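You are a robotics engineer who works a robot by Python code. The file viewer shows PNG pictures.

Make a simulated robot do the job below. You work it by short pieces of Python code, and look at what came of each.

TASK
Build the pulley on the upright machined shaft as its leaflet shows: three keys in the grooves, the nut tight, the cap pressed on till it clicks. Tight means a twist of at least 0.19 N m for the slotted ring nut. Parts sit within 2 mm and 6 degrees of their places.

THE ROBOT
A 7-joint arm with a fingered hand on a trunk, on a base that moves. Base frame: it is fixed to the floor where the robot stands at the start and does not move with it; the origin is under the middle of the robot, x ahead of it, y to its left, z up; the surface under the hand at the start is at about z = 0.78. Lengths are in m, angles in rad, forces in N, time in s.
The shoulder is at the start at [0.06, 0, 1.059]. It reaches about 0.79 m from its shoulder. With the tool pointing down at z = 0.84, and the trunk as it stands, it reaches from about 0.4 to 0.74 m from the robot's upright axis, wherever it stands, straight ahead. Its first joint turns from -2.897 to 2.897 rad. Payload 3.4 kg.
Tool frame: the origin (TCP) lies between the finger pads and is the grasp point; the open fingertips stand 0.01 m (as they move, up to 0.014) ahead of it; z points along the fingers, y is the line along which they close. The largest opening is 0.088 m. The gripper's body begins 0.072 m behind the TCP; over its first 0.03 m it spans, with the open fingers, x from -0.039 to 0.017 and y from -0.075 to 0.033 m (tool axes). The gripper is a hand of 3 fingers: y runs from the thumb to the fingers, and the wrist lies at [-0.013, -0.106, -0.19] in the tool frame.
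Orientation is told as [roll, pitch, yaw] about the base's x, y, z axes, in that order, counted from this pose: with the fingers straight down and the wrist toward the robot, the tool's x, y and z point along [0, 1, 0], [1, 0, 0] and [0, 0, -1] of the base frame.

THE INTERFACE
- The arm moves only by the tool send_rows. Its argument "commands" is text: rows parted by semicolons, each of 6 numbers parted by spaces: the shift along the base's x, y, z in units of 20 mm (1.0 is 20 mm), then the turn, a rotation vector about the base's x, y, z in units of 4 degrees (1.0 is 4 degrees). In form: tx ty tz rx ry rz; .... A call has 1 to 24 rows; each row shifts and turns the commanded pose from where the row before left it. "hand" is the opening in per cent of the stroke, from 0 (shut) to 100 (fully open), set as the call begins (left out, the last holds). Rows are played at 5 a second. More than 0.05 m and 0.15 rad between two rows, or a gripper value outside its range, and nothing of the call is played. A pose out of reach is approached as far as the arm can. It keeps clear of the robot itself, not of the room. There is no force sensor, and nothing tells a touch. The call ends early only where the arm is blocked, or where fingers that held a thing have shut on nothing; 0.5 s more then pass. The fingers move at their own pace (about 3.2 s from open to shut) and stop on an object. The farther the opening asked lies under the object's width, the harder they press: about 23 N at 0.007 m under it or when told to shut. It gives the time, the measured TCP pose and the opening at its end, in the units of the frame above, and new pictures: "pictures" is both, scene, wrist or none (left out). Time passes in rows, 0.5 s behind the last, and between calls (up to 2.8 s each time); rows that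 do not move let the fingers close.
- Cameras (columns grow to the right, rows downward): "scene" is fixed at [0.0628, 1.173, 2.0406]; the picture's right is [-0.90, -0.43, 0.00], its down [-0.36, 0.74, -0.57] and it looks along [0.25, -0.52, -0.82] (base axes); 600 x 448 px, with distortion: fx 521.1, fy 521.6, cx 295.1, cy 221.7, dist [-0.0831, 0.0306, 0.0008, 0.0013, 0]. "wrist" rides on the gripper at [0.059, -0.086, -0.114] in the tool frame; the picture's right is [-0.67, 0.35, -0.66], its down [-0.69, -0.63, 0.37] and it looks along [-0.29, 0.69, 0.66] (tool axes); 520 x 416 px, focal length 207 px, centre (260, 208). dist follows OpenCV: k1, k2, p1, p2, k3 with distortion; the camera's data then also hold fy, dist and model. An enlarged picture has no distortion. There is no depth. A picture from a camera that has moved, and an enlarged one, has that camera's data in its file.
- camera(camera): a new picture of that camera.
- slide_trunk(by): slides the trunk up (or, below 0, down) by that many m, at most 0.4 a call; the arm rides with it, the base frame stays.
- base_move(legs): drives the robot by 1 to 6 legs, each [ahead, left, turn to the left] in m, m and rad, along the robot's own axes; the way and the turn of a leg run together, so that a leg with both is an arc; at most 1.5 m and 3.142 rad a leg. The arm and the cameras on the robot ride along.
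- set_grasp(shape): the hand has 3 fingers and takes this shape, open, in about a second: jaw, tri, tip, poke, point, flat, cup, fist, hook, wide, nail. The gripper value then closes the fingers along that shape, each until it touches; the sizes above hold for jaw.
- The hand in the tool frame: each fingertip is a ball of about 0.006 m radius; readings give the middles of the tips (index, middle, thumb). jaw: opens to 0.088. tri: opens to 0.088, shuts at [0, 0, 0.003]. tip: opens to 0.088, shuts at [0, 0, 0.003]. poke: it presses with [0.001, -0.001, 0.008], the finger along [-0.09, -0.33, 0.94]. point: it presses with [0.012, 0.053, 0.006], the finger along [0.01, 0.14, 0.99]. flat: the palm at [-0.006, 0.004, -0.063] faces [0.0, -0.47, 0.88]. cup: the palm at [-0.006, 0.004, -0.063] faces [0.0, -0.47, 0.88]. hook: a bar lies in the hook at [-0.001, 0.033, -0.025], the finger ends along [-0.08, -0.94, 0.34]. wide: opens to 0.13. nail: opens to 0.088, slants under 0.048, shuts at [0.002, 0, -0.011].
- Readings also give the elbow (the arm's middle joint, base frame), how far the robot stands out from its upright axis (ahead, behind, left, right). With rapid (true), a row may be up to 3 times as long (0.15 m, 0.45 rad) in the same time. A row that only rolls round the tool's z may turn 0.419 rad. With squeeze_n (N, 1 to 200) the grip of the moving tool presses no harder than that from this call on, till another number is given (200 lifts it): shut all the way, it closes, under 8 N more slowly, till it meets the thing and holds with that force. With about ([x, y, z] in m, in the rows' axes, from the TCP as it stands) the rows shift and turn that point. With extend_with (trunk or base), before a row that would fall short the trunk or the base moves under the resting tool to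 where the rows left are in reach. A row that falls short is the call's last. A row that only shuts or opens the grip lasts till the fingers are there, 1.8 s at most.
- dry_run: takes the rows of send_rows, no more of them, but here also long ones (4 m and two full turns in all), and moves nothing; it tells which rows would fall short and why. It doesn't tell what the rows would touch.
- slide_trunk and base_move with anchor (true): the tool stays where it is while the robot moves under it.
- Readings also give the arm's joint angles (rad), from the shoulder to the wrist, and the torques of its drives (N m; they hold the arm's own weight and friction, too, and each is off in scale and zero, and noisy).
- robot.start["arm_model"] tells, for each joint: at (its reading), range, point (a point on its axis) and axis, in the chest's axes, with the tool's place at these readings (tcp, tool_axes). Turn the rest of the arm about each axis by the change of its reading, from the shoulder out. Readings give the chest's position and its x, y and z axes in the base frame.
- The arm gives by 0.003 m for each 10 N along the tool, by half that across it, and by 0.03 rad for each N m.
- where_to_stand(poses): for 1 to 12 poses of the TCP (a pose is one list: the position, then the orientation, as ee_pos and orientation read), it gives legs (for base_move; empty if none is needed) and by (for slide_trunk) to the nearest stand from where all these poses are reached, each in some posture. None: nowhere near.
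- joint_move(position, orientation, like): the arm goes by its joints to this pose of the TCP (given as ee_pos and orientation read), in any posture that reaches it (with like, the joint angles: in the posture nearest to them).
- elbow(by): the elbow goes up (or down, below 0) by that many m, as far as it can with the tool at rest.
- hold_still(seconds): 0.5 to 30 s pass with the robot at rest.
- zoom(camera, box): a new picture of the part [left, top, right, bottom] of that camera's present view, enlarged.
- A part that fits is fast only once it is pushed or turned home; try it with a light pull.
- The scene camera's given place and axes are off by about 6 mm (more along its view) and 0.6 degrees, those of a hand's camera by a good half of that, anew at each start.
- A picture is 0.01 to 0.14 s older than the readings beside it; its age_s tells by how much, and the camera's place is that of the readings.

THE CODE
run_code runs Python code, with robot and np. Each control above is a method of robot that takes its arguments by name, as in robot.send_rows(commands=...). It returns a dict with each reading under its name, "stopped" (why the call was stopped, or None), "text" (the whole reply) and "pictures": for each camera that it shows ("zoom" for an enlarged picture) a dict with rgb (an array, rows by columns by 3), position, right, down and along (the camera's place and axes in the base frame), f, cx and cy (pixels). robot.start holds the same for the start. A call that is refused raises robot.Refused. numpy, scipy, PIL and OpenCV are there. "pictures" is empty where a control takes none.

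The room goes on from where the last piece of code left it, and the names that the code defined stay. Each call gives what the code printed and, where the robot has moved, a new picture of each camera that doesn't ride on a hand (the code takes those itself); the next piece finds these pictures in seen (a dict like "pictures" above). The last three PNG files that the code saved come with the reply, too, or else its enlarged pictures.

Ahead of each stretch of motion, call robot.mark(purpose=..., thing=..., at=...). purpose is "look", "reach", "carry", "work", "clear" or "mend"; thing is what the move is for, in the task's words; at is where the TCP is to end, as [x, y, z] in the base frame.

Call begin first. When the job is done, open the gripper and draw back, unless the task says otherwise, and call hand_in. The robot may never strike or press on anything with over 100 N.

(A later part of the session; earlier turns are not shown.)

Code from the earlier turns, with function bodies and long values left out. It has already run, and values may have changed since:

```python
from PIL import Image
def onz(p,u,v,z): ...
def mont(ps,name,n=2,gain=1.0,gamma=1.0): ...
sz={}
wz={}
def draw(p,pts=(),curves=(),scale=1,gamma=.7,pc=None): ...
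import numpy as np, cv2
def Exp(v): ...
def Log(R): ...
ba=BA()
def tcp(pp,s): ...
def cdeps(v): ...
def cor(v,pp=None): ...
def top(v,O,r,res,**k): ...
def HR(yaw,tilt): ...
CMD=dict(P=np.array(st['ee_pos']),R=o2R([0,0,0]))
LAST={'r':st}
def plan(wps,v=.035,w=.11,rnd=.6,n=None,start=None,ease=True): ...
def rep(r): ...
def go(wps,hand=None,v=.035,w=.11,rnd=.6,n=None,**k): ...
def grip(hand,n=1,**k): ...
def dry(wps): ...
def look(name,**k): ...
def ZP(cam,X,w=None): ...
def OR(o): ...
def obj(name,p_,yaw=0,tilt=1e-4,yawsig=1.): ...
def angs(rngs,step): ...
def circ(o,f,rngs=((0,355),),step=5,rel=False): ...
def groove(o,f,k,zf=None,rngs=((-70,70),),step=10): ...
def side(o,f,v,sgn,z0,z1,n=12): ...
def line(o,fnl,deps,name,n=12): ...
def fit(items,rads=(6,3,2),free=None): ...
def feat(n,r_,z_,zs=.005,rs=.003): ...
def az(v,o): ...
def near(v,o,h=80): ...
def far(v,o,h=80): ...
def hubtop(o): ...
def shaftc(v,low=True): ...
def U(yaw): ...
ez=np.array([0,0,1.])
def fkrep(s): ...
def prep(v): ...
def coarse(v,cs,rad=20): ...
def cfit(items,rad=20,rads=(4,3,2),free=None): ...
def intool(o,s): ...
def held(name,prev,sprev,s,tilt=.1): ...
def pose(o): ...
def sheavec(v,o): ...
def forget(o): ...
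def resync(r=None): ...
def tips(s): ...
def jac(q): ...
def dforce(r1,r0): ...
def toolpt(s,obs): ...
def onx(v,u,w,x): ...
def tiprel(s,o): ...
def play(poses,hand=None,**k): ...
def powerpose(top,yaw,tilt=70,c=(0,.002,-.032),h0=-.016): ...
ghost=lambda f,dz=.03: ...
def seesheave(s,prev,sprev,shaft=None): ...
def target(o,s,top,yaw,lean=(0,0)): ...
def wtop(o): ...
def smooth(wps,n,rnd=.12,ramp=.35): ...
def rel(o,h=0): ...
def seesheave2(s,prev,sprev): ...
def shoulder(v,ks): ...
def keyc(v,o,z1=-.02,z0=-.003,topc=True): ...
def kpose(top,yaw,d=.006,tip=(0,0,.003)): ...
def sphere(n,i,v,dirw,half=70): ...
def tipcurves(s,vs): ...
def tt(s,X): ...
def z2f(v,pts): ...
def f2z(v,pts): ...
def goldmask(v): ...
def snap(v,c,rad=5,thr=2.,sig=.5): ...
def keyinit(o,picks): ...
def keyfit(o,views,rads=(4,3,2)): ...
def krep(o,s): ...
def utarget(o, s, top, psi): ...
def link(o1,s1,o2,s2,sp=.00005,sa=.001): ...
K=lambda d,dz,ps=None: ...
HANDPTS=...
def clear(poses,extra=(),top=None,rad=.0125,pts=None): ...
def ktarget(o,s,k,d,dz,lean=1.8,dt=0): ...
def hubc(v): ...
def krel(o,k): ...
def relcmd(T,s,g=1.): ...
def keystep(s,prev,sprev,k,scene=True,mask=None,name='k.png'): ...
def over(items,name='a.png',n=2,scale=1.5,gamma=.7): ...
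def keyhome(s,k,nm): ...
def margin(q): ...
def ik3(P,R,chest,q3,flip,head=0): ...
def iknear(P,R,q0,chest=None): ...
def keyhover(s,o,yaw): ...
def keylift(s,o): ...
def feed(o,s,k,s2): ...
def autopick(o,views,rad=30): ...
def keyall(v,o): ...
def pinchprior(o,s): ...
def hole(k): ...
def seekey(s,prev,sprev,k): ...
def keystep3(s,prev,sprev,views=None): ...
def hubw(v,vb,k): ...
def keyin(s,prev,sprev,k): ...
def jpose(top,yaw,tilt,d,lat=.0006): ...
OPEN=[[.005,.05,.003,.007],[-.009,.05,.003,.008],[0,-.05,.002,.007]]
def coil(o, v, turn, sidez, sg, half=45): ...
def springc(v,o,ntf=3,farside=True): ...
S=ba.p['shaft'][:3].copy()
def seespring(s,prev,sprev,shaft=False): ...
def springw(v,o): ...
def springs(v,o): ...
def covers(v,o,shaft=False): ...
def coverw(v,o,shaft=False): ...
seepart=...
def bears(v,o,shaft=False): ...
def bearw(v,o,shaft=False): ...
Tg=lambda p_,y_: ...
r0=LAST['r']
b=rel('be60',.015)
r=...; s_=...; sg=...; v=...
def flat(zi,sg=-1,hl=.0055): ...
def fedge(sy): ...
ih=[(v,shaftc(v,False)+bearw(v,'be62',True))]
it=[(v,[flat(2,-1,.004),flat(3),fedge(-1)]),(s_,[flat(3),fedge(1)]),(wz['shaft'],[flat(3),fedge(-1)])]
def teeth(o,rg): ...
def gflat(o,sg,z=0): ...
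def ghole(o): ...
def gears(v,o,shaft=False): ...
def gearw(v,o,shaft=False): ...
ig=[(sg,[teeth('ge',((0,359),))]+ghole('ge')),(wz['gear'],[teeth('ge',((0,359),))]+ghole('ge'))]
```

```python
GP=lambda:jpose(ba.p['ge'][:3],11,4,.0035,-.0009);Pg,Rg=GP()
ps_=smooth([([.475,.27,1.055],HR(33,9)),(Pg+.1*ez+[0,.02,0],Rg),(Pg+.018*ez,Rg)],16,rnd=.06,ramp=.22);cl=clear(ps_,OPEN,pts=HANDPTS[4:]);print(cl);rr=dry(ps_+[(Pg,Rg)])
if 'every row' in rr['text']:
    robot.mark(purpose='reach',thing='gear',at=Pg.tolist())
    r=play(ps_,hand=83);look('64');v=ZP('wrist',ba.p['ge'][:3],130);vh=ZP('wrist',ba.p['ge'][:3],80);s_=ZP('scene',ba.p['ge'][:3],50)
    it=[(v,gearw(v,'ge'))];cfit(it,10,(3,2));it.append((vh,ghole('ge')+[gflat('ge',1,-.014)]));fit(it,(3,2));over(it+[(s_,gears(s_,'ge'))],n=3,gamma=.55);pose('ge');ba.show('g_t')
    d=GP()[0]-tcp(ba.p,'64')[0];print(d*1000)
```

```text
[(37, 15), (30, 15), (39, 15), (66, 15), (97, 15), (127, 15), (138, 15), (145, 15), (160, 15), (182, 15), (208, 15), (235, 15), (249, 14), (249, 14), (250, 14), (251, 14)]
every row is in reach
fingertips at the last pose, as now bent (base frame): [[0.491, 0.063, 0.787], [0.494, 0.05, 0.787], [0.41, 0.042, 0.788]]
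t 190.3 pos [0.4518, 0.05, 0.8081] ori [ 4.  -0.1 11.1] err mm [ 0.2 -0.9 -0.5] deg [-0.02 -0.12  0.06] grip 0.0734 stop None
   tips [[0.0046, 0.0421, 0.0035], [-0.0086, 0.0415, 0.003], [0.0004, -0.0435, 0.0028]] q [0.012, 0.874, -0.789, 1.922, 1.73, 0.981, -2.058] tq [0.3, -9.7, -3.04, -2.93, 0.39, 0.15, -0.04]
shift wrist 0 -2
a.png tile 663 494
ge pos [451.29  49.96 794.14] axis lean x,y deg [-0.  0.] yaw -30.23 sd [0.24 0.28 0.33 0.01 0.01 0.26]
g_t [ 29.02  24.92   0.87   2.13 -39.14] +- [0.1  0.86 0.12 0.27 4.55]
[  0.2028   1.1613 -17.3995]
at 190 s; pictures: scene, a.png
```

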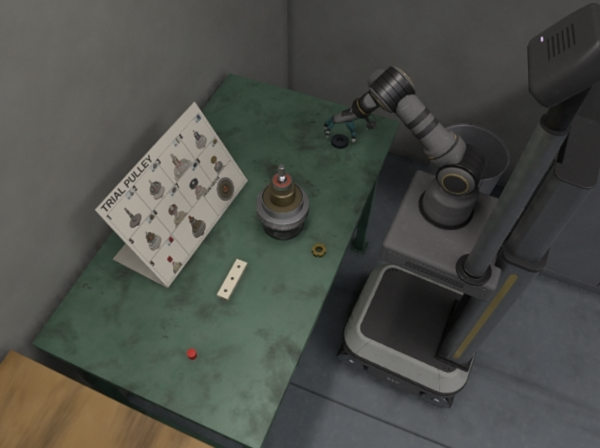

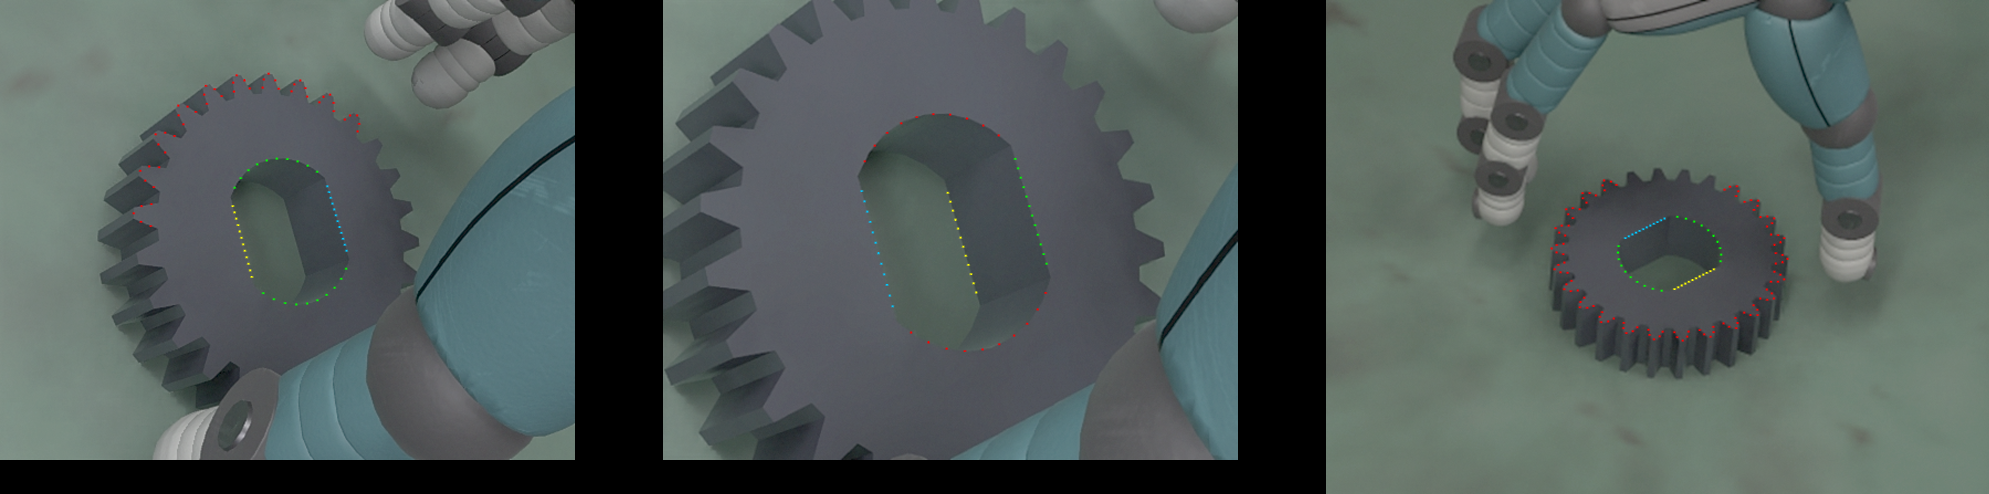

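```python
r64=LAST['r']
r=go([(CMD['P']+d*[.8,.8,1],None)],n=3);r0=r;print(dforce(r,r64))
r=grip(0,n=3,squeeze_n=16)
robot.mark(purpose='carry',thing='gear',at=jpose(S-.040*ez,45,4,.0035)[0].tolist())
r=go([(CMD['P']+.025*ez,None)],n=3);print(dforce(r,r0))
look('65');o='ge65';obj(o,ba.p['ge'][:3]+.025*ez,-30.2,.1);v=ZP('wrist',ba.p[o][:3],140);s_=ZP('scene',ba.p[o][:3],45)
it=[(v,gearw(v,o)+[gflat(o,1,-.014)]),(s_,gears(s_,o))];cfit(it,20,(5,3,2));pose(o);print(intool(o,'65'));over(it,scale=1.4,gamma=.55);tiprel('65',o)
```

```text
t 191.2 pos [0.4527, 0.0506, 0.7904] ori [ 4.  -0.1 10.9] err mm [ 1.  -1.2 -0.8] deg [-0.02 -0.12 -0.06] grip 0.0734 stop None
   tips [[0.0046, 0.0421, 0.0035], [-0.0086, 0.0415, 0.003], [0.0004, -0.0435, 0.0028]] q [0.03, 0.913, -0.757, 1.911, 1.775, 0.972, -2.094] tq [0.1, -10.11, -3.17, -2.72, 0.38, 0.21, -0.05]
[ 0.5 -0.3 -0.8]
t 193.1 pos [0.4517, 0.0514, 0.7909] ori [ 4.  -0.1 10.9] err mm [-0.  -0.4 -0.3] deg [-0.02 -0.12 -0.06] grip 0.049 stop None
   tips [[0.0053, 0.0295, 0.0037], [-0.0102, 0.029, 0.0029], [0.0001, -0.0332, 0.0028]] q [0.031, 0.916, -0.757, 1.909, 1.775, 0.974, -2.094] tq [-0.18, -10.76, -3.36, -3.27, 0.34, 0.32, 0.04]
t 194.1 pos [0.4515, 0.0508, 0.8152] ori [ 4.  -0.1 10.9] err mm [-0.2 -1.  -1. ] deg [-0.02 -0.12 -0.06] grip 0.0491 stop None
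   tips [[0.0062, 0.0289, 0.0027], [-0.0102, 0.029, 0.0029], [0.0001, -0.0332, 0.0028]] q [0.003, 0.843, -0.796, 1.934, 1.705, 0.974, -2.044] tq [0.17, -11.21, -3.64, -3.45, 0.38, 0.42, -0.02]
[ 0.5 -0.1 -3.2]
shift wrist -9 4
shift scene 6 5
ge65 pos [450.06  49.89 818.02] axis lean x,y deg [-0.06 -0.  ] yaw -28.97 sd [0.3  0.53 0.61 0.26 0.21 0.3 ]
(array([-0.0001, -0.0012, -0.0026]), array([[-0.6387,  0.7663,  0.0697],
       [ 0.7683,  0.6401,  0.0019],
       [-0.0432,  0.0548, -0.9976]]))
a.png tile 840 626
65 [(30.9, 23, -4.8), (31.8, -7, -6.1), (32.0, -170, -5.4)]
at 194 s; pictures: scene, a.png
```

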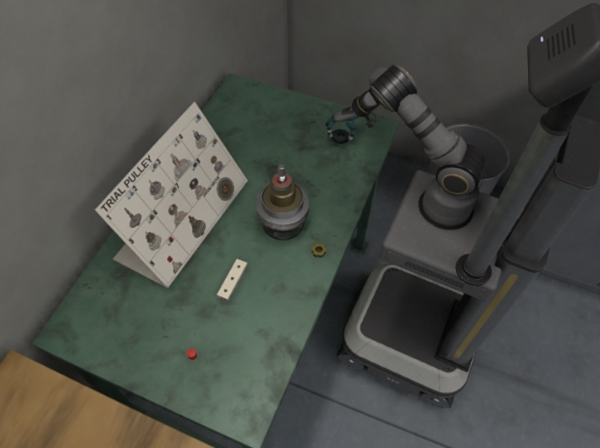

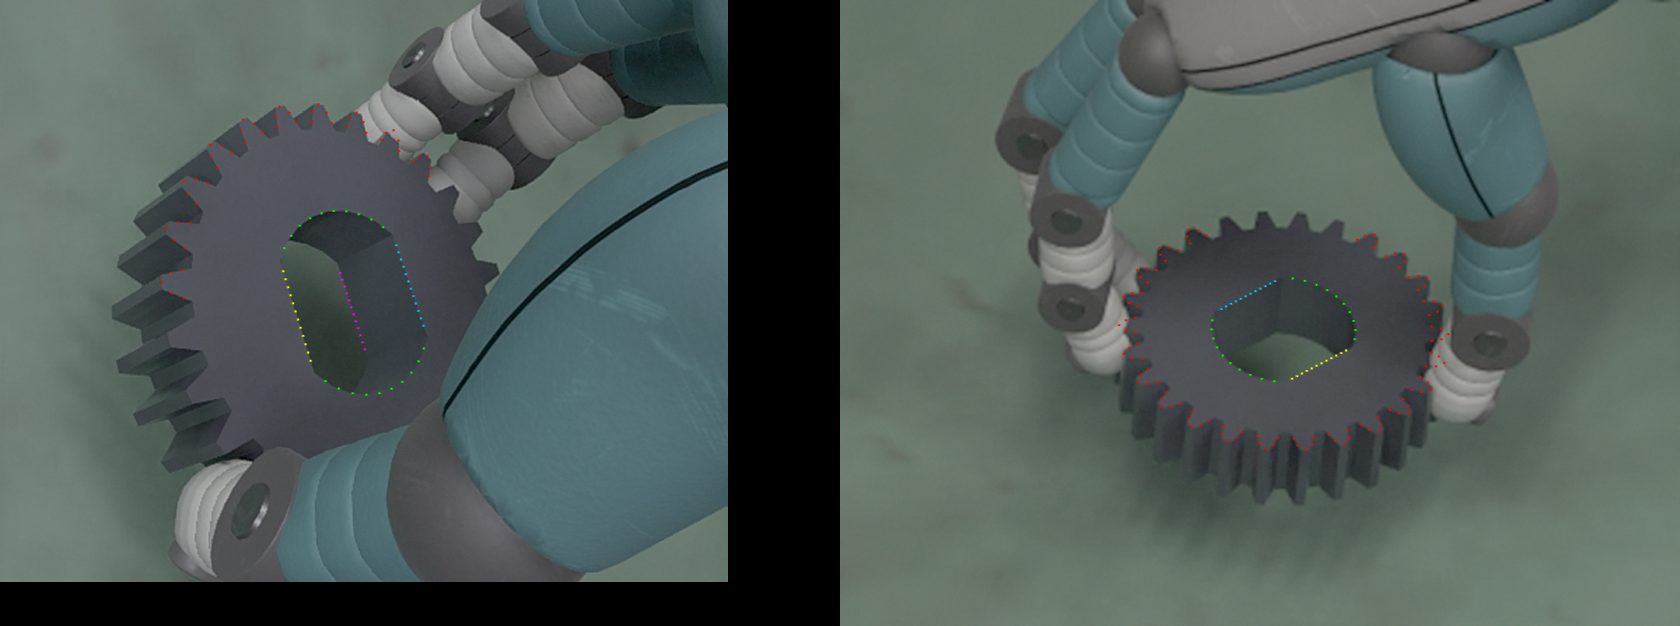

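```python
S=ba.p['shaft'][:3].copy();Tg=lambda p_,y_:target('ge65','65',p_,y_)
t_,R_=intool('ge65','65');RING=[np.r_[t_+R_@[r_*np.cos(a),r_*np.sin(a),-.014],.0] for a in np.arange(0,6.28,.15) for r_ in(.0126,.029)]
wps=[Tg([.457,.09,.99],-22),Tg([.472,.34,1.085],-2),Tg(S+[0,0,.05],3.7),Tg(S+[0,0,-.008],3.7)]
ps_=smooth(wps,22,rnd=.025,ramp=.4);cl=clear(ps_,RING,pts=HANDPTS[4:]);print(cl);rr=dry(ps_)
def gearw(v,o,shaft=False):
    a=az(v,o);return [teeth(o,((a-135,a-5),))]+([gflat(o,-1),circ(o,'g_b',((85,135),),10,rel=True)] if shaft else ghole(o))
def gears(v,o,shaft=False):
    a=az(v,o);return [teeth(o,((a-45,a+85),(a+120,a+150),(a-150,a-110)))]+([gflat(o,-1),circ(o,'g_b',((45,135),),10,rel=True)] if shaft else ghole(o))
if 'every row' in rr['text'] and min(c[0] for c in cl)>=3:
    r=play(ps_)
    v,s_=seepart('66','ge65','65',gearw,gears,.014,140,0)
```

```text
[(251, 14), (251, 14), (252, 14), (250, 42), (244, 42), (237, 42), (233, 42), (228, 42), (205, 40), (181, 40), (162, 40), (148, 38), (115, 38), (83, 38), (59, 38), (41, 36), (37, 35), (26, 35), (8, 35), (5, 21), (5, 21), (5, 21)]
every row is in reach
fingertips at the last pose, as now bent (base frame): [[0.491, 0.44, 1.017], [0.502, 0.428, 1.016], [0.45, 0.393, 1.017]]
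t 198.9 pos [0.4747, 0.4165, 1.019] ori [ 4.  -0.2 43.4] err mm [ 0.9  0.5 -0.6] deg [ 0.01 -0.08 -0.07] grip 0.0486 stop None
   tips [[0.0042, 0.0282, 0.0028], [-0.01, 0.0289, 0.004], [-0.0005, -0.0331, 0.0028]] q [-1.098, 0.229, -0.976, 1.885, 0.887, 0.77, -1.1] tq [-0.31, -6.85, -1.36, -5.88, 0.44, -0.27, 0.04]
shift wrist -1 -2
shift wrist 2 2
shift scene 1 -3
ge66 top-shaft [ 1.46 -0.49 -8.89] bottom [  1.18  -0.26 -22.89] lean [ 1.18 -0.93] dyaw -0.29
tcp-cmd [ 1.3942  0.2372 -0.9533] in tool [-0.6993 -1.6789 -2.6851]
a.png tile 840 626
at 199 s; pictures: scene, a.png
```

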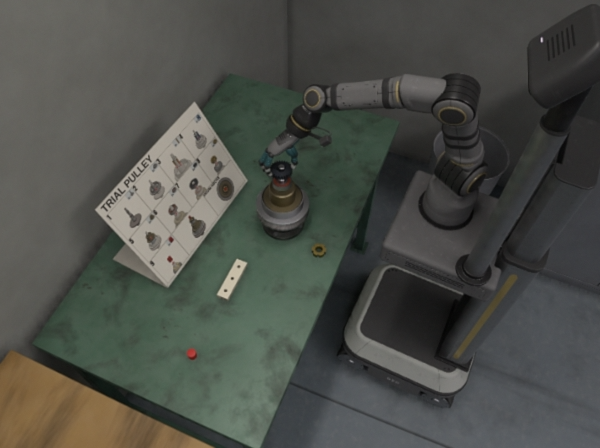

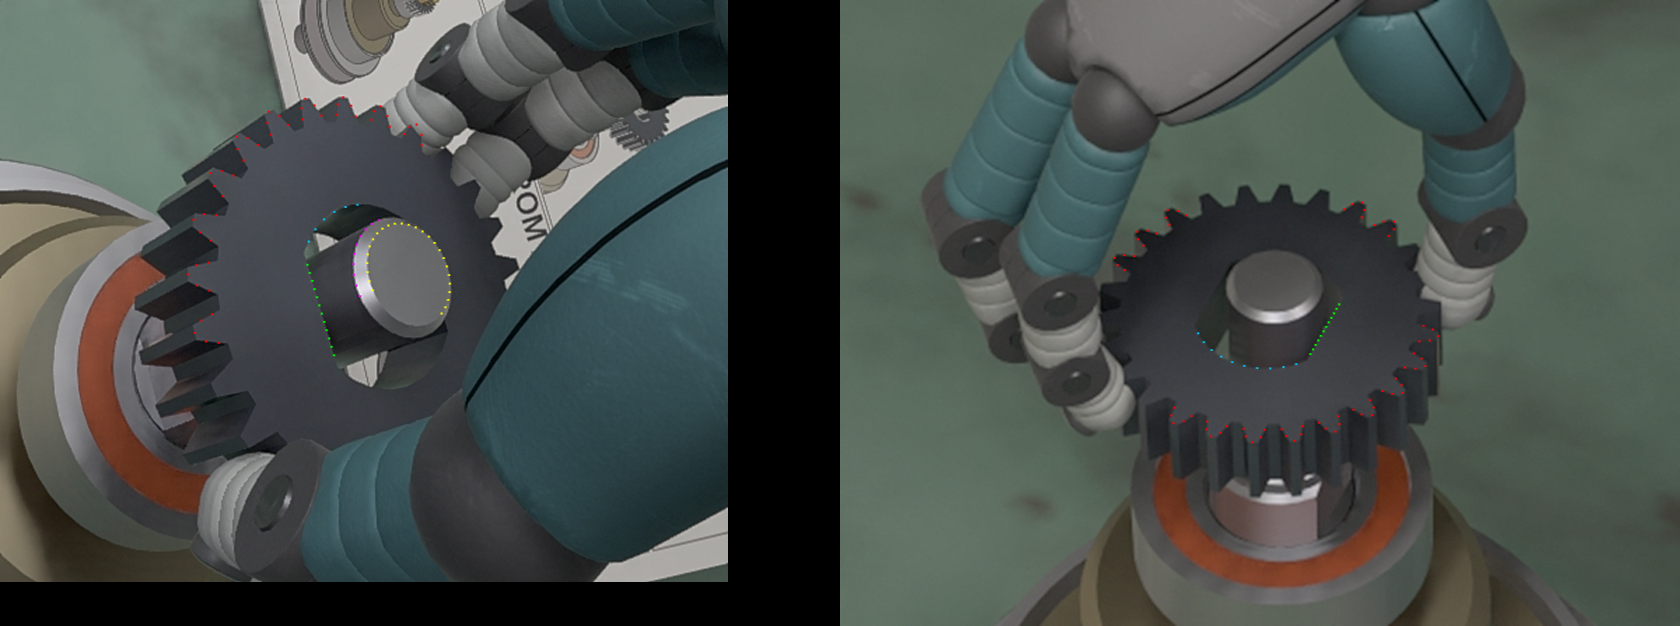

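```python
import inspect
r_free=LAST['r']
T=relcmd(target('ge66','66',S+[0,0,-.0135],3.7),'66',.7)
print((T[0]-CMD['P'])*1000, np.degrees(Log(T[1]@CMD['R'].T)))
r=go([T],n=3)
print(dforce(r,r_free))
v,s_=seepart('67','ge66','66',gearw,gears,.014,150,0)
```

```text
[-0.9914  0.5133 -4.9166] [-0.8865 -1.2502  0.3356]
t 199.7 pos [0.4721, 0.4163, 1.0161] ori [ 2.7 -0.5 44. ] err mm [-0.7 -0.2  1.4] deg [0.18 0.1  0.16] grip 0.0486 stop None
   tips [[0.0042, 0.0282, 0.0028], [-0.01, 0.0289, 0.004], [0.0002, -0.0331, 0.0033]] q [-1.11, 0.213, -0.974, 1.908, 0.876, 0.738, -1.114] tq [0.07, -6.72, -1.06, -5.97, 0.41, -0.28, -0.02]
[-0.2  0.1  0.2]
shift wrist -1 -2
shift wrist -1 -2
shift scene -2 2
ge67 top-shaft [ -0.85  -0.31 -12.4 ] bottom [ -0.88  -0.21 -26.4 ] lean [ 0.15 -0.44] dyaw -0.21
tcp-cmd [-0.0326 -0.3418  0.84  ] in tool [-0.6401 -1.441  -2.3059]
a.png tile 840 626
at 200 s; pictures: scene, a.png
```

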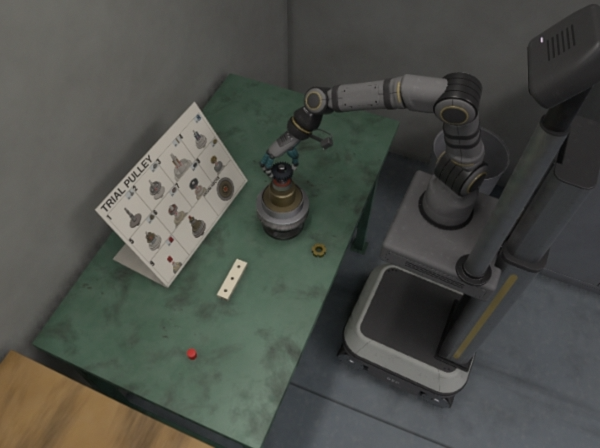

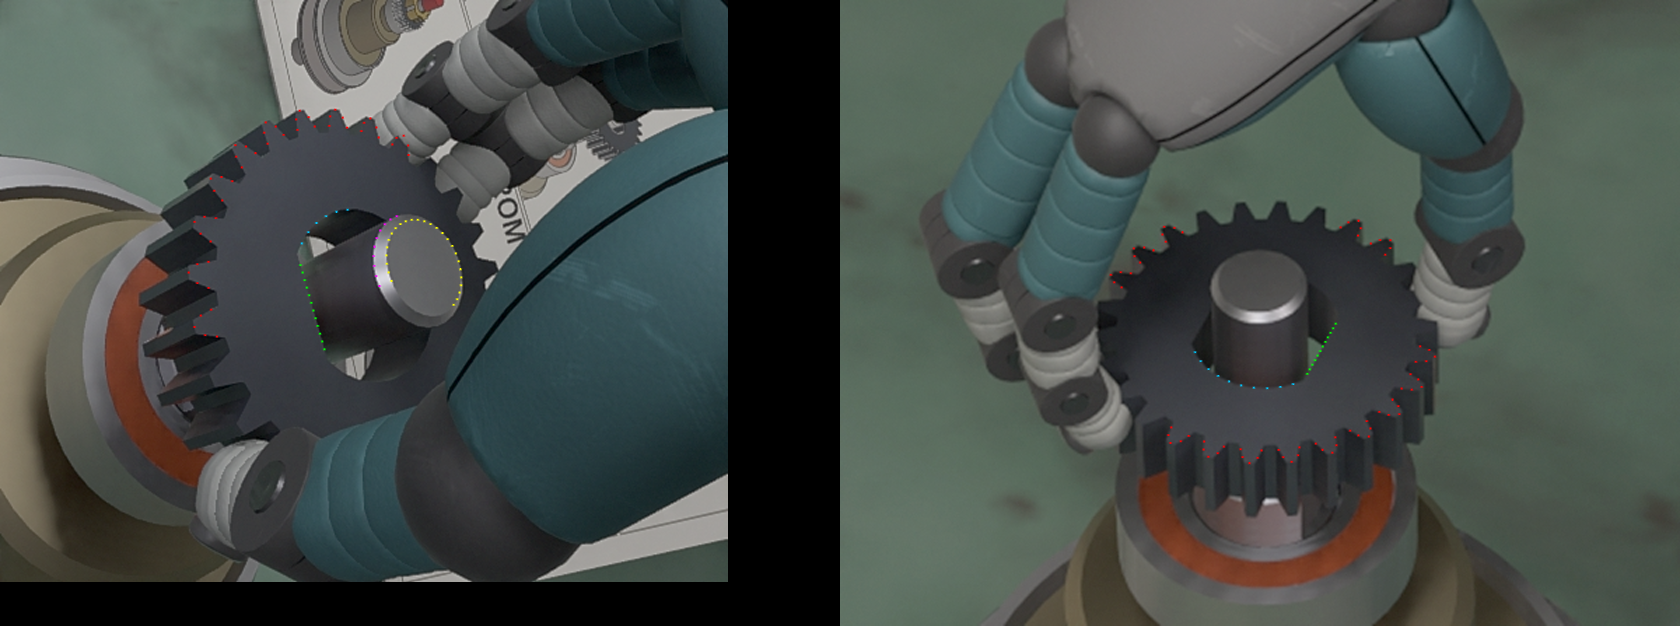

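```python
T=relcmd(target('ge67','67',S+[0,0,-.0195],3.7),'67',.7)
print((T[0]-CMD['P'])*1000, np.degrees(Log(T[1]@CMD['R'].T)))
mid=(np.array([T[0][0],T[0][1],CMD['P'][2]-.002]),T[1])
r=play([mid,((mid[0]+T[0])/2,T[1]),T])
print(dforce(r,r_free))
v,s_=seepart('68','ge67','67',gearw,gears,.014,150,0)
```

```text
[ 0.8599  0.1815 -6.8869] [-0.3377 -0.1207  0.3229]
t 200.7 pos [0.4747, 0.4169, 1.0073] ori [ 2.2 -0.3 43.9] err mm [ 1.   0.3 -0.5] deg [ 0.07 -0.06 -0.22] grip 0.0486 stop None
   tips [[0.0042, 0.0282, 0.0028], [-0.01, 0.0289, 0.004], [0.001, -0.0345, 0.0028]] q [-1.1, 0.23, -0.96, 1.913, 0.897, 0.723, -1.134] tq [-0.26, -6.47, -1.35, -5.74, 0.41, -0.28, 0.03]
[-0.2 -0.   0.7]
shift wrist -2 3
shift wrist 0 -1
shift scene 2 -1
ge68 top-shaft [  0.74   0.71 -19.48] bottom [  0.63   0.73 -33.48] lean [ 0.48 -0.07] dyaw -0.31
tcp-cmd [1.0356 0.5729 0.188 ] in tool [-0.4785 -1.7467 -2.7224]
a.png tile 840 626
at 201 s; pictures: scene, a.png
```

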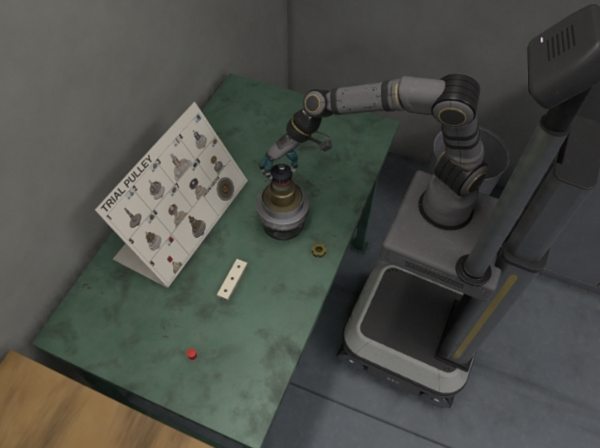

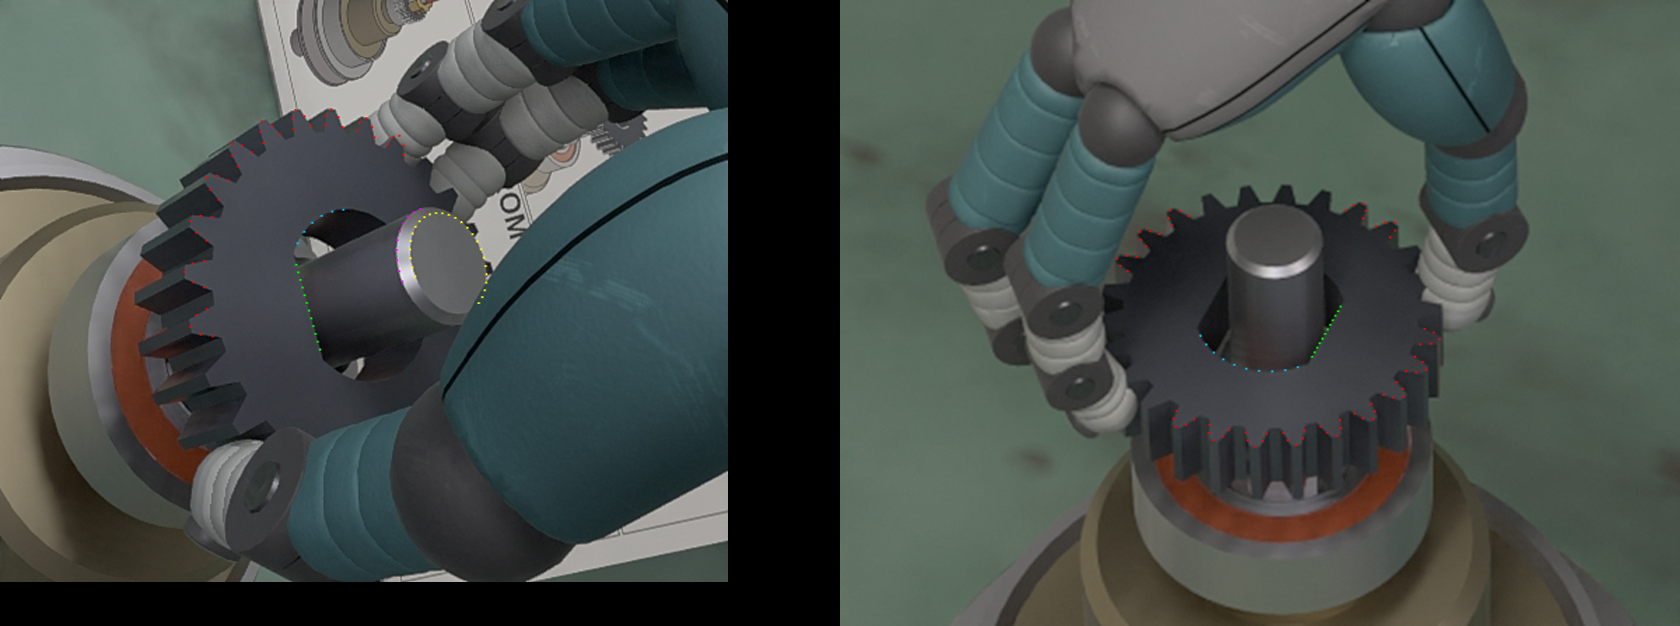

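```python
T=relcmd(target('ge68','68',S+[0,0,-.031],3.7),'68',.7)
print((T[0]-CMD['P'])*1000, np.degrees(Log(T[1]@CMD['R'].T)))
r=go([T],n=4)
print(dforce(r,r_free))
def seepart2(s,prev,sprev,wf,sf,h,wz=170,dz=-.025):
    look(s);o=prev[:2]+s;held(o,prev,sprev,s);v=ZP('wrist',ba.p[o][:3]+(S-ba.p[o][:3])*.3-.005*ez,wz);s_=ZP('scene',ba.p[o][:3]+dz*ez,55)
    rel(o,h);print('tcp-cmd',(tcp(ba.p,s)[0]-CMD['P'])*1000)
    it=[(v,wf(v,o,True)),(s_,sf(s_,o,True))]
    over(it,scale=1.4);return v,s_
v,s_=seepart2('69','ge68','68',gearw,gears,.014,170,0)
```

```text
[ -0.4022  -0.5377 -11.4625] [-0.0446 -0.4856  0.3214]
t 201.7 pos [0.4747, 0.4161, 0.9975] ori [ 2.  -0.6 44.5] err mm [ 1.4 -0.   1.2] deg [0.15 0.14 0.03] grip 0.0486 stop None
   tips [[0.0042, 0.0282, 0.0028], [-0.01, 0.0289, 0.004], [0.001, -0.0345, 0.0028]] q [-1.07, 0.243, -0.934, 1.939, 0.951, 0.702, -1.206] tq [0.35, -6.48, -1.05, -5.68, 0.53, -0.28, -0.01]
[-0.4  0.   0.8]
ge69 top-shaft [  0.72  -0.42 -29.95] bottom [  0.7   -0.37 -43.95] lean [ 0.08 -0.2 ] dyaw 0.18
tcp-cmd [ 1.4232 -0.0102  1.1904]
a.png tile 840 626
at 202 s; pictures: scene, a.png
```

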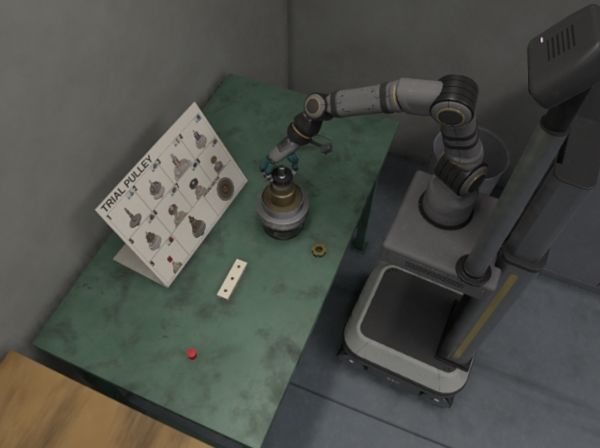

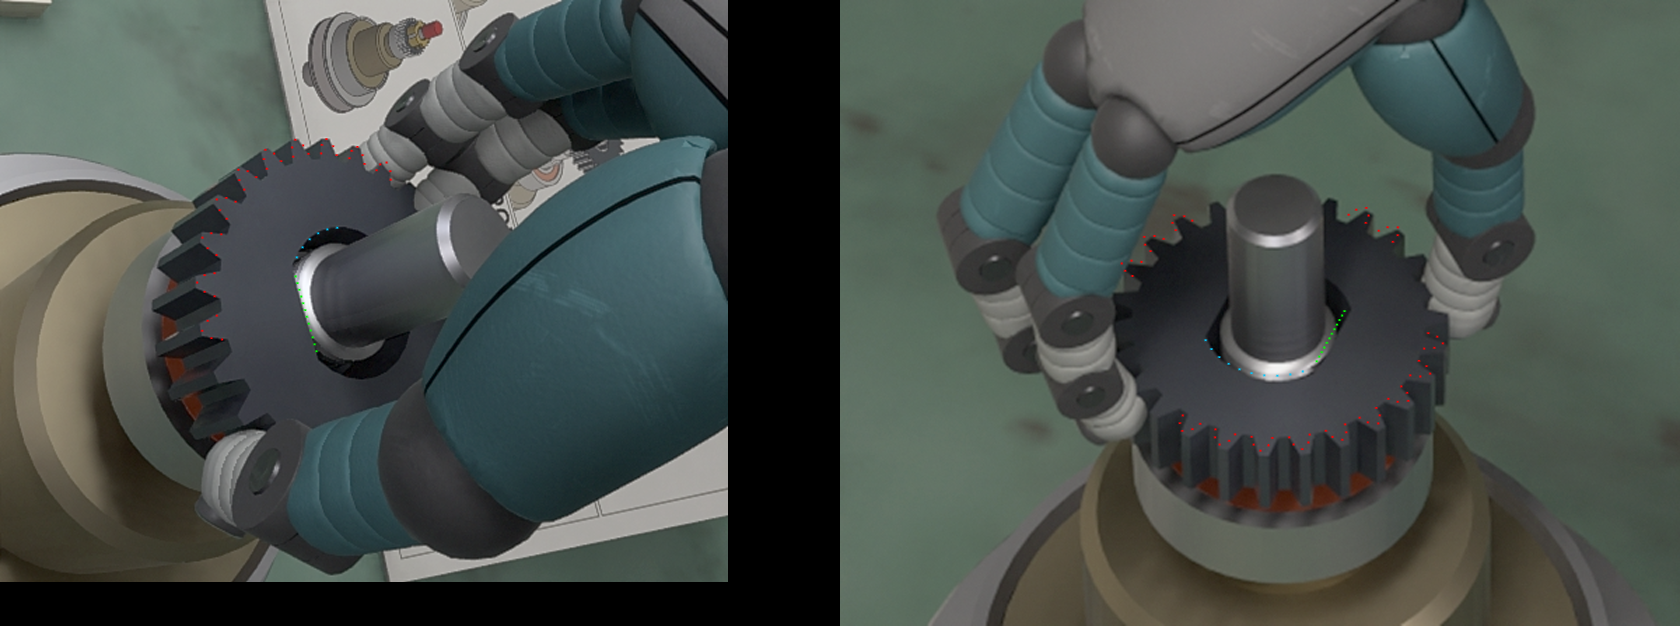

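```python
r=go([(CMD['P']+[-.0003,0,-.005],None)],n=2)
F=dforce(r,r_free);print(F)
if F[2]<3:
    r=go([(CMD['P']+[0,0,-.0055],None)],n=3)
    print(dforce(r,r_free))
v,s_=seepart2('70','ge69','69',gearw,gears,.014,170,0)
```

```text
t 202.5 pos [0.4742, 0.4154, 0.9917] ori [ 1.9 -0.6 44.6] err mm [ 1.2 -0.7  0.4] deg [0.15 0.06 0.14] grip 0.0486 stop None
   tips [[0.0042, 0.0282, 0.0028], [-0.01, 0.0289, 0.004], [-0.0001, -0.033, 0.0031]] q [-1.059, 0.25, -0.923, 1.951, 0.974, 0.693, -1.229] tq [0.43, -6.55, -1.52, -5.22, 0.39, -0.15, -0.05]
[0.9 1.2 0.5]
t 203.5 pos [0.4742, 0.4168, 0.9881] ori [ 2.1 -0.6 44.4] err mm [1.2 0.7 2.3] deg [ 0.23  0.14 -0.09] grip 0.0485 stop None
   tips [[0.0052, 0.0297, 0.0014], [-0.0096, 0.0287, 0.0038], [-0.0015, -0.0332, 0.002]] q [-1.051, 0.26, -0.913, 1.955, 0.991, 0.688, -1.243] tq [0.31, -5.75, -1.18, -5.23, 0.29, -0.04, 0.0]
[1.1 0.7 1.1]
ge70 top-shaft [  0.23   0.27 -39.35] bottom [  0.19   0.33 -53.35] lean [ 0.16 -0.22] dyaw 0.31
tcp-cmd [1.2232 0.6898 2.2904]
a.png tile 840 626
at 204 s; pictures: scene, a.png
```

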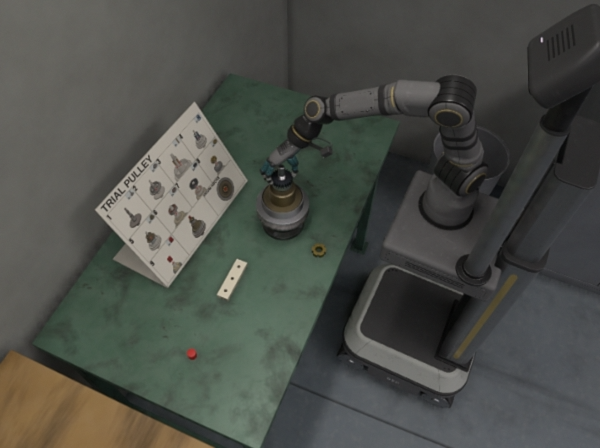

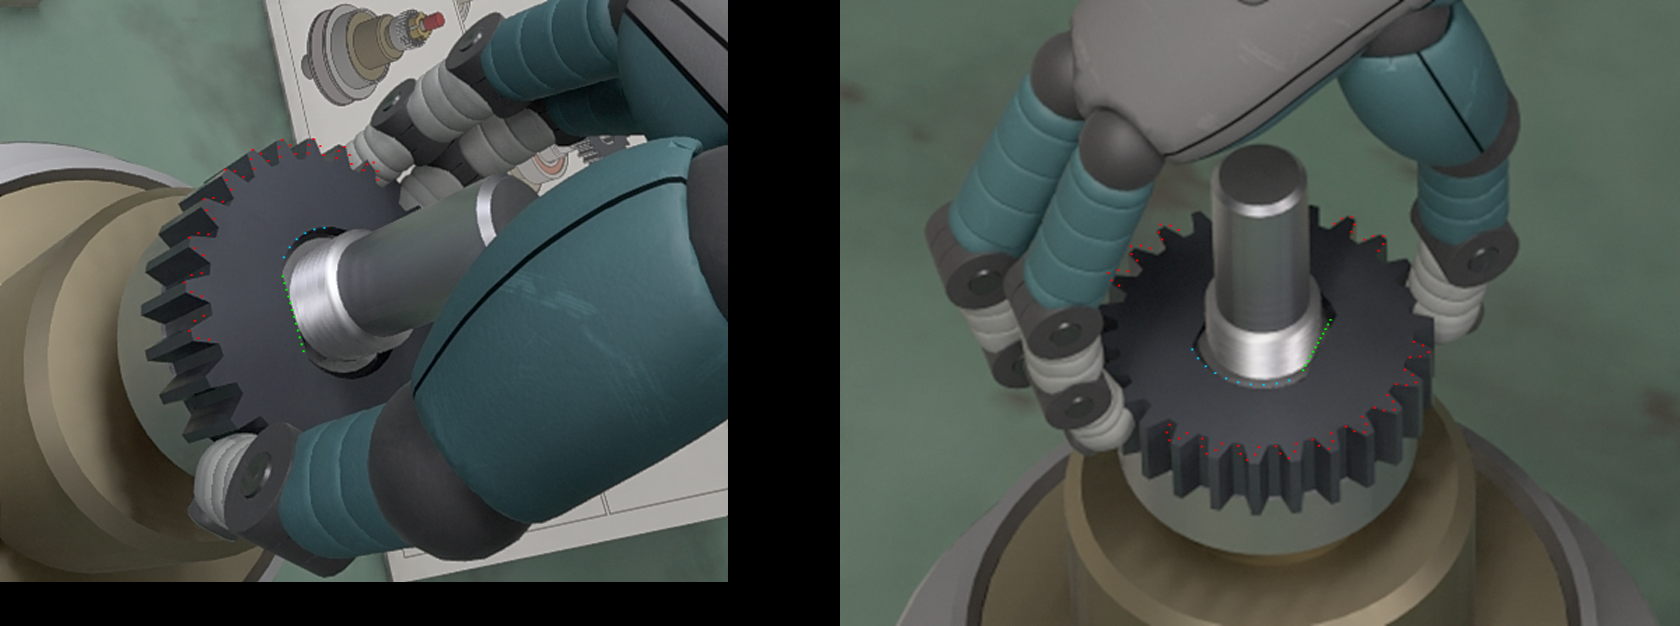

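```python
robot.mark(purpose='work',thing='gear',at=(CMD['P']+[0,0,-.0025]).tolist())
r=go([(CMD['P']+[-.0003,0,-.0027],None)],n=3)
print(dforce(r,r_free))
v,s_=seepart2('71','ge70','70',gearw,gears,.014,170,0)
```

```text
t 204.6 pos [0.474, 0.4156, 0.9862] ori [ 2.1 -0.8 44.5] err mm [ 1.3 -0.5  3.1] deg [ 0.35  0.02 -0.03] grip 0.0485 stop None
   tips [[0.0052, 0.0297, 0.0014], [-0.0089, 0.0286, 0.0024], [-0.0015, -0.0332, 0.002]] q [-1.047, 0.262, -0.909, 1.955, 0.997, 0.686, -1.248] tq [0.73, -3.95, -1.15, -3.23, -0.09, -0.06, -0.11]
[0.8 1.4 6.5]
ge71 top-shaft [  0.02  -0.92 -41.25] bottom [  0.02  -0.87 -55.25] lean [ 0.01 -0.22] dyaw 0.22
tcp-cmd [ 1.3232 -0.5102  3.0904]
a.png tile 840 626
at 205 s; pictures: scene, a.png
```

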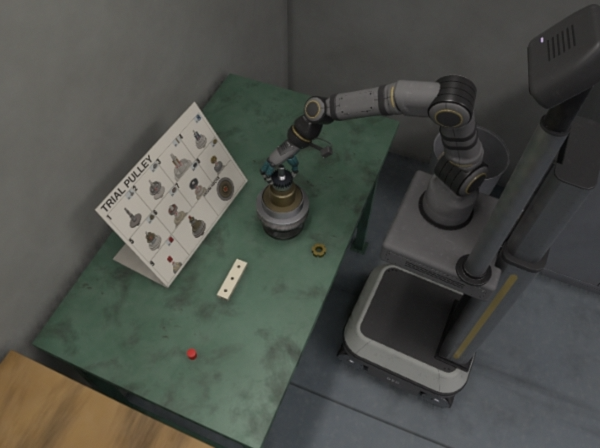

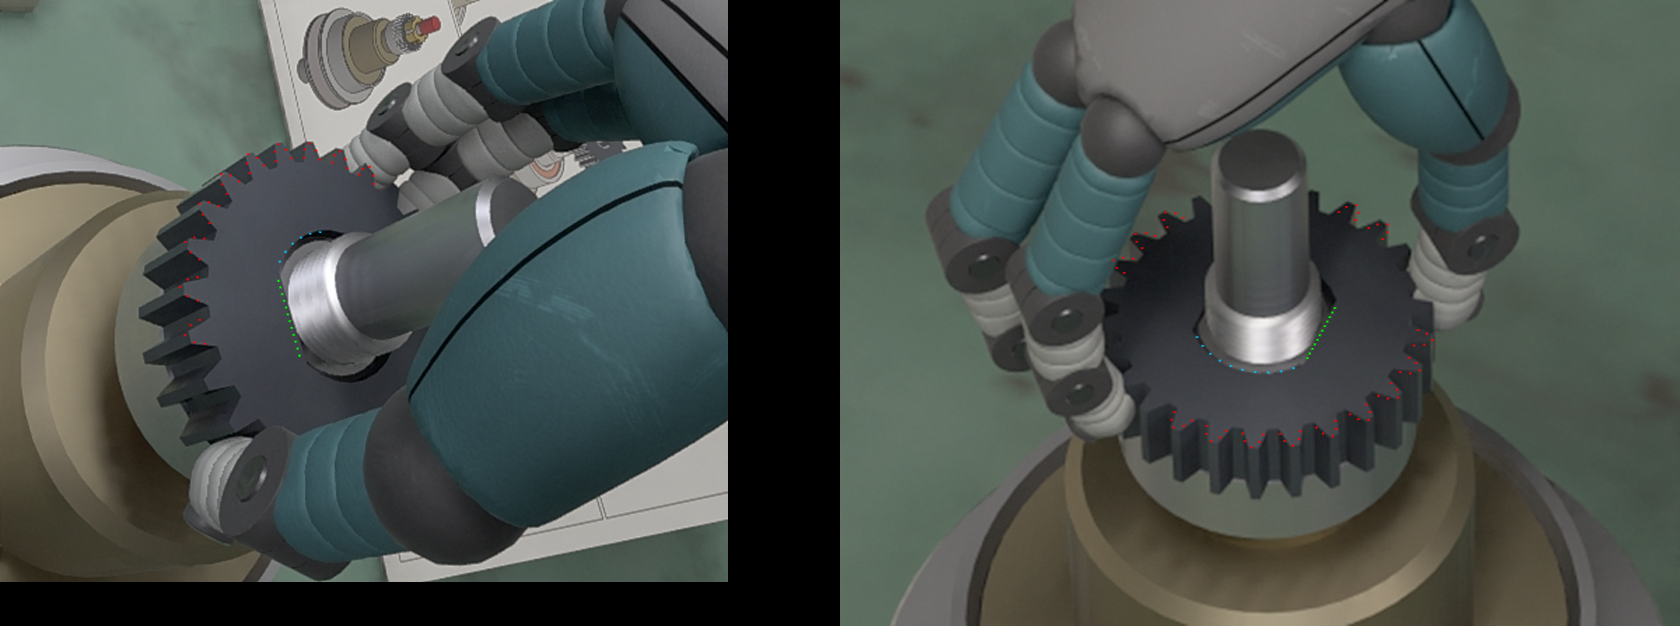

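```python
o='ge71'
it=[(v,gearw(v,o,True)+[circ('shaft','s_8',((az(v,'shaft')-80,az(v,'shaft')-10),),10),side('shaft','s_8',v,-1,-.004,-.026)]),(s_,gears(s_,o,True)+shaftc(s_,False))]
cfit(it,8,(3,2,2));rel(o,.014)
over(it,scale=1.4)
vn=ZP('scene',np.array([.339,.458,.788]),36)
Image.fromarray(vn['rgb']).resize((1200,896),Image.LANCZOS).save('b.png')
print({k:np.round(x*1000,2) for k,x in ba.p.items() if k.startswith('s_')})
```

```text
shift wrist 1 0
shift scene 0 0
ge71 top-shaft [ -0.05  -0.14 -40.28] bottom [ -0.07  -0.16 -54.28] lean [0.11 0.06] dyaw 1.31
a.png tile 840 626
{'s_top': array([ 6.77, -0.  ]), 's_8': array([ 7.96, -1.28]), 's_12': array([  12.42, -101.85]), 's_17': array([  16.9, -103. ]), 's_18': array([  17.97, -167.47]), 's_23': array([  23., -169.]), 's_disc': array([  72.71, -178.14]), 's_gb': array([  18.  , -129.86]), 's_gr': array([17.96,  4.25]), 's_fl': array([  9.99,   1.76, -41.95, -54.93])}
at 205 s; pictures: a.png, b.png
```

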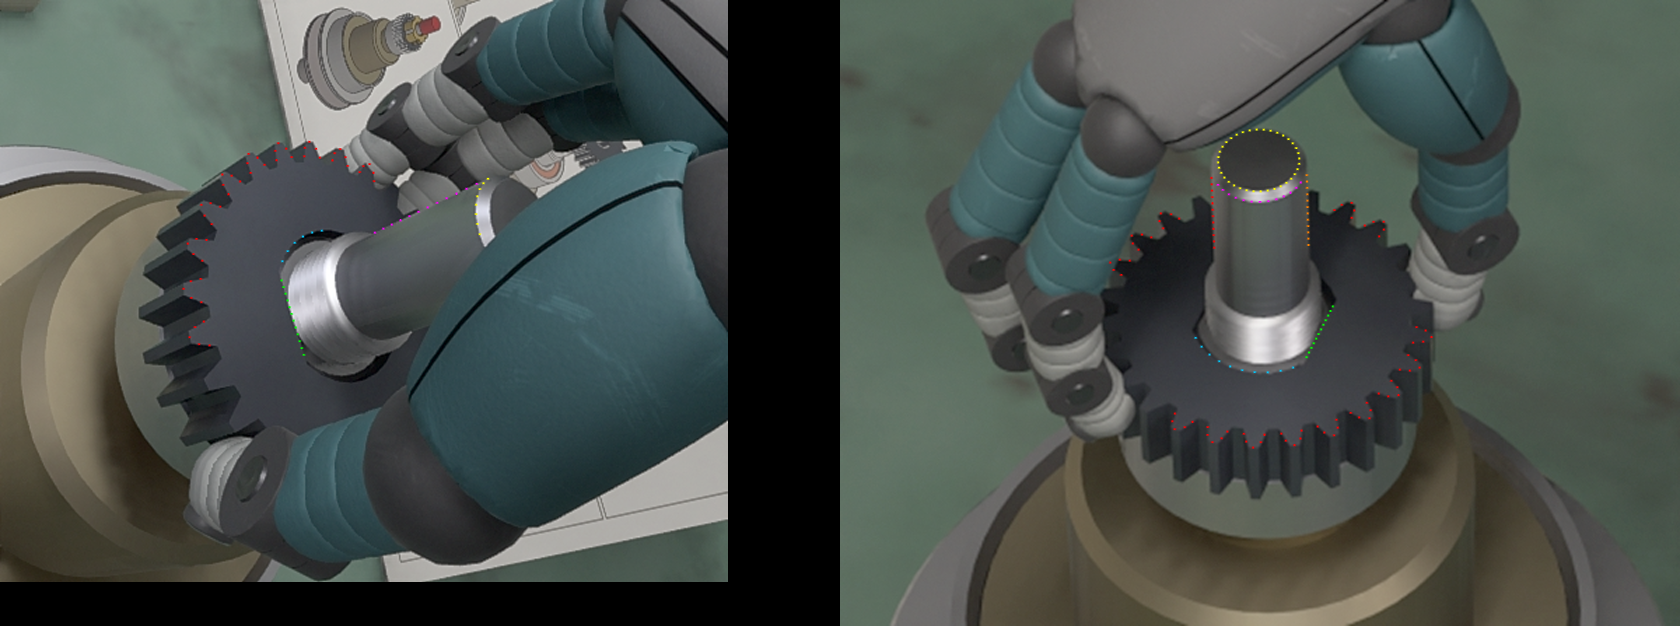

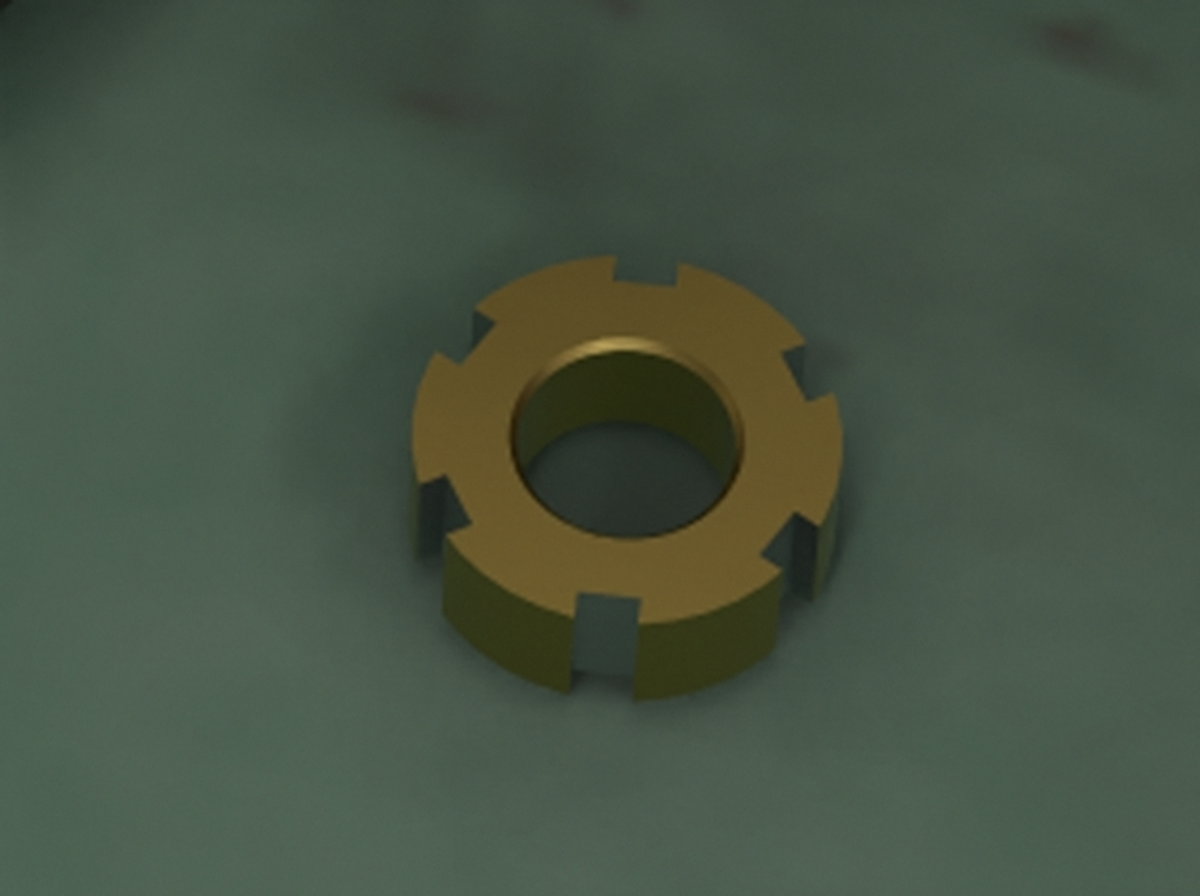

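```python
pts=np.array([(615,257),(679,263),(804,345),(834,393),(819,526),(781,569),(639,624),(575,616),(446,537),(419,484),(437,352),(476,309)])/2
P=np.array([onz(cor(vn),p[0],p[1],.7922) if onz.__code__.co_argcount>3 else onz(cor(vn),p,.7922) for p in pts]);c=P.mean(0);print(c)
d=P-c;print(np.linalg.norm(d,axis=1)*1000);a=np.degrees(np.arctan2(d[:,1],d[:,0]));print(a)
```

```text
[0.3379 0.4588 0.7922]
[20.0224 20.086  19.7103 20.0699 19.9426 19.8028 20.0647 19.9178 20.1158 20.0563 19.9102 19.8048]
[ -61.9852  -79.2453 -122.1968 -139.1907  177.9495  160.8016  117.9679  100.8596   58.3647   40.5246   -2.2368  -19.725 ]
at 205 s; pictures: none, as the robot has not moved
```

```python
obj('nu71',[.3379,.4588,.7922],49.3)
feat('n_o',20,0,1e-6);feat('n_ob',20,-12,.002);feat('n_c',10.9,0,1e-6);feat('n_b',10.1,-.8,.001);feat('n_bb',10.1,-11.2,.002);ba.add('n_s',[.0165,.003],[.002,.001])
ba.obs('nu71 z',lambda pp:np.array([(pp['nu71'][2]+pp['n_ob'][1]-.7802)/.0002]),['nu71','n_ob'],0)
ba.obs('n_r',lambda pp:np.array([(pp['n_o'][0]-pp['n_ob'][0])/.00002,(pp['n_b'][0]-pp['n_bb'][0])/.00002]),['n_o','n_ob','n_b','n_bb'],0)
def inr(a,rg): return any(((a-lo)%360)<=(hi-lo) for lo,hi in rg)
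def nutc(o,rg,f='n_o',slots=True):
    y=np.degrees(ba.p[o][5]);c=[]
    lands=tuple((k*60+13,k*60+47) for k in range(6) if inr(y+k*60+30,rg))
    if lands: c.append(circ(o,f,lands,6,rel=True))
    if slots:
        for k in range(6):
            if inr(y+k*60,rg):
                Rk=Exp([0,0,np.radians(k*60)])
                c.append(line(o,lambda pp,Rk=Rk:(Rk@[pp['n_s'][0],-.002,0],Rk@[pp['n_s'][0],.002,0]),['n_s'],f'sl{k}',4))
                for sg in(1,-1): c.append(line(o,lambda pp,Rk=Rk,sg=sg:(Rk@[.0173,sg*pp['n_s'][1],0],Rk@[.019,sg*pp['n_s'][1],0]),['n_s'],f'sl{k}{sg}',3))
    return c
o='nu71';a=az(vn,o)
it=[(vn,nutc(o,((0,360),))+nutc(o,((a-60,a+60),),'n_ob',False)+[circ(o,'n_c',((a-110,a+110),),10),circ(o,'n_b',((a+130,a+230),),10),circ(o,'n_bb',((a+140,a+220),),10)])]
fit(it,(4,3,2))
print(ba.p[o],np.degrees(ba.p[o][5]),{k:np.round(x*1000,2) for k,x in ba.p.items() if k.startswith('n_')})
over(it,n=1,scale=2)
z1=robot.zoom(camera='scene',box=[150,165,260,275])['pictures']['zoom']
Image.fromarray(z1['rgb']).rotate(-46,Image.BICUBIC,expand=True).resize((1400,1400),Image.LANCZOS).save('b.png')
```

```text
[ 0.3377  0.4596  0.7941  0.     -0.      0.8601] 49.2778389178767 {'n_o': array([20.02,  0.  ]), 'n_ob': array([ 20.02, -13.86]), 'n_c': array([10.94, -0.  ]), 'n_b': array([ 9.98, -0.59]), 'n_bb': array([  9.98, -12.87]), 'n_s': array([17.06,  2.94])}
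a.png tile 1200 894
at 205 s; pictures: a.png, b.png
```

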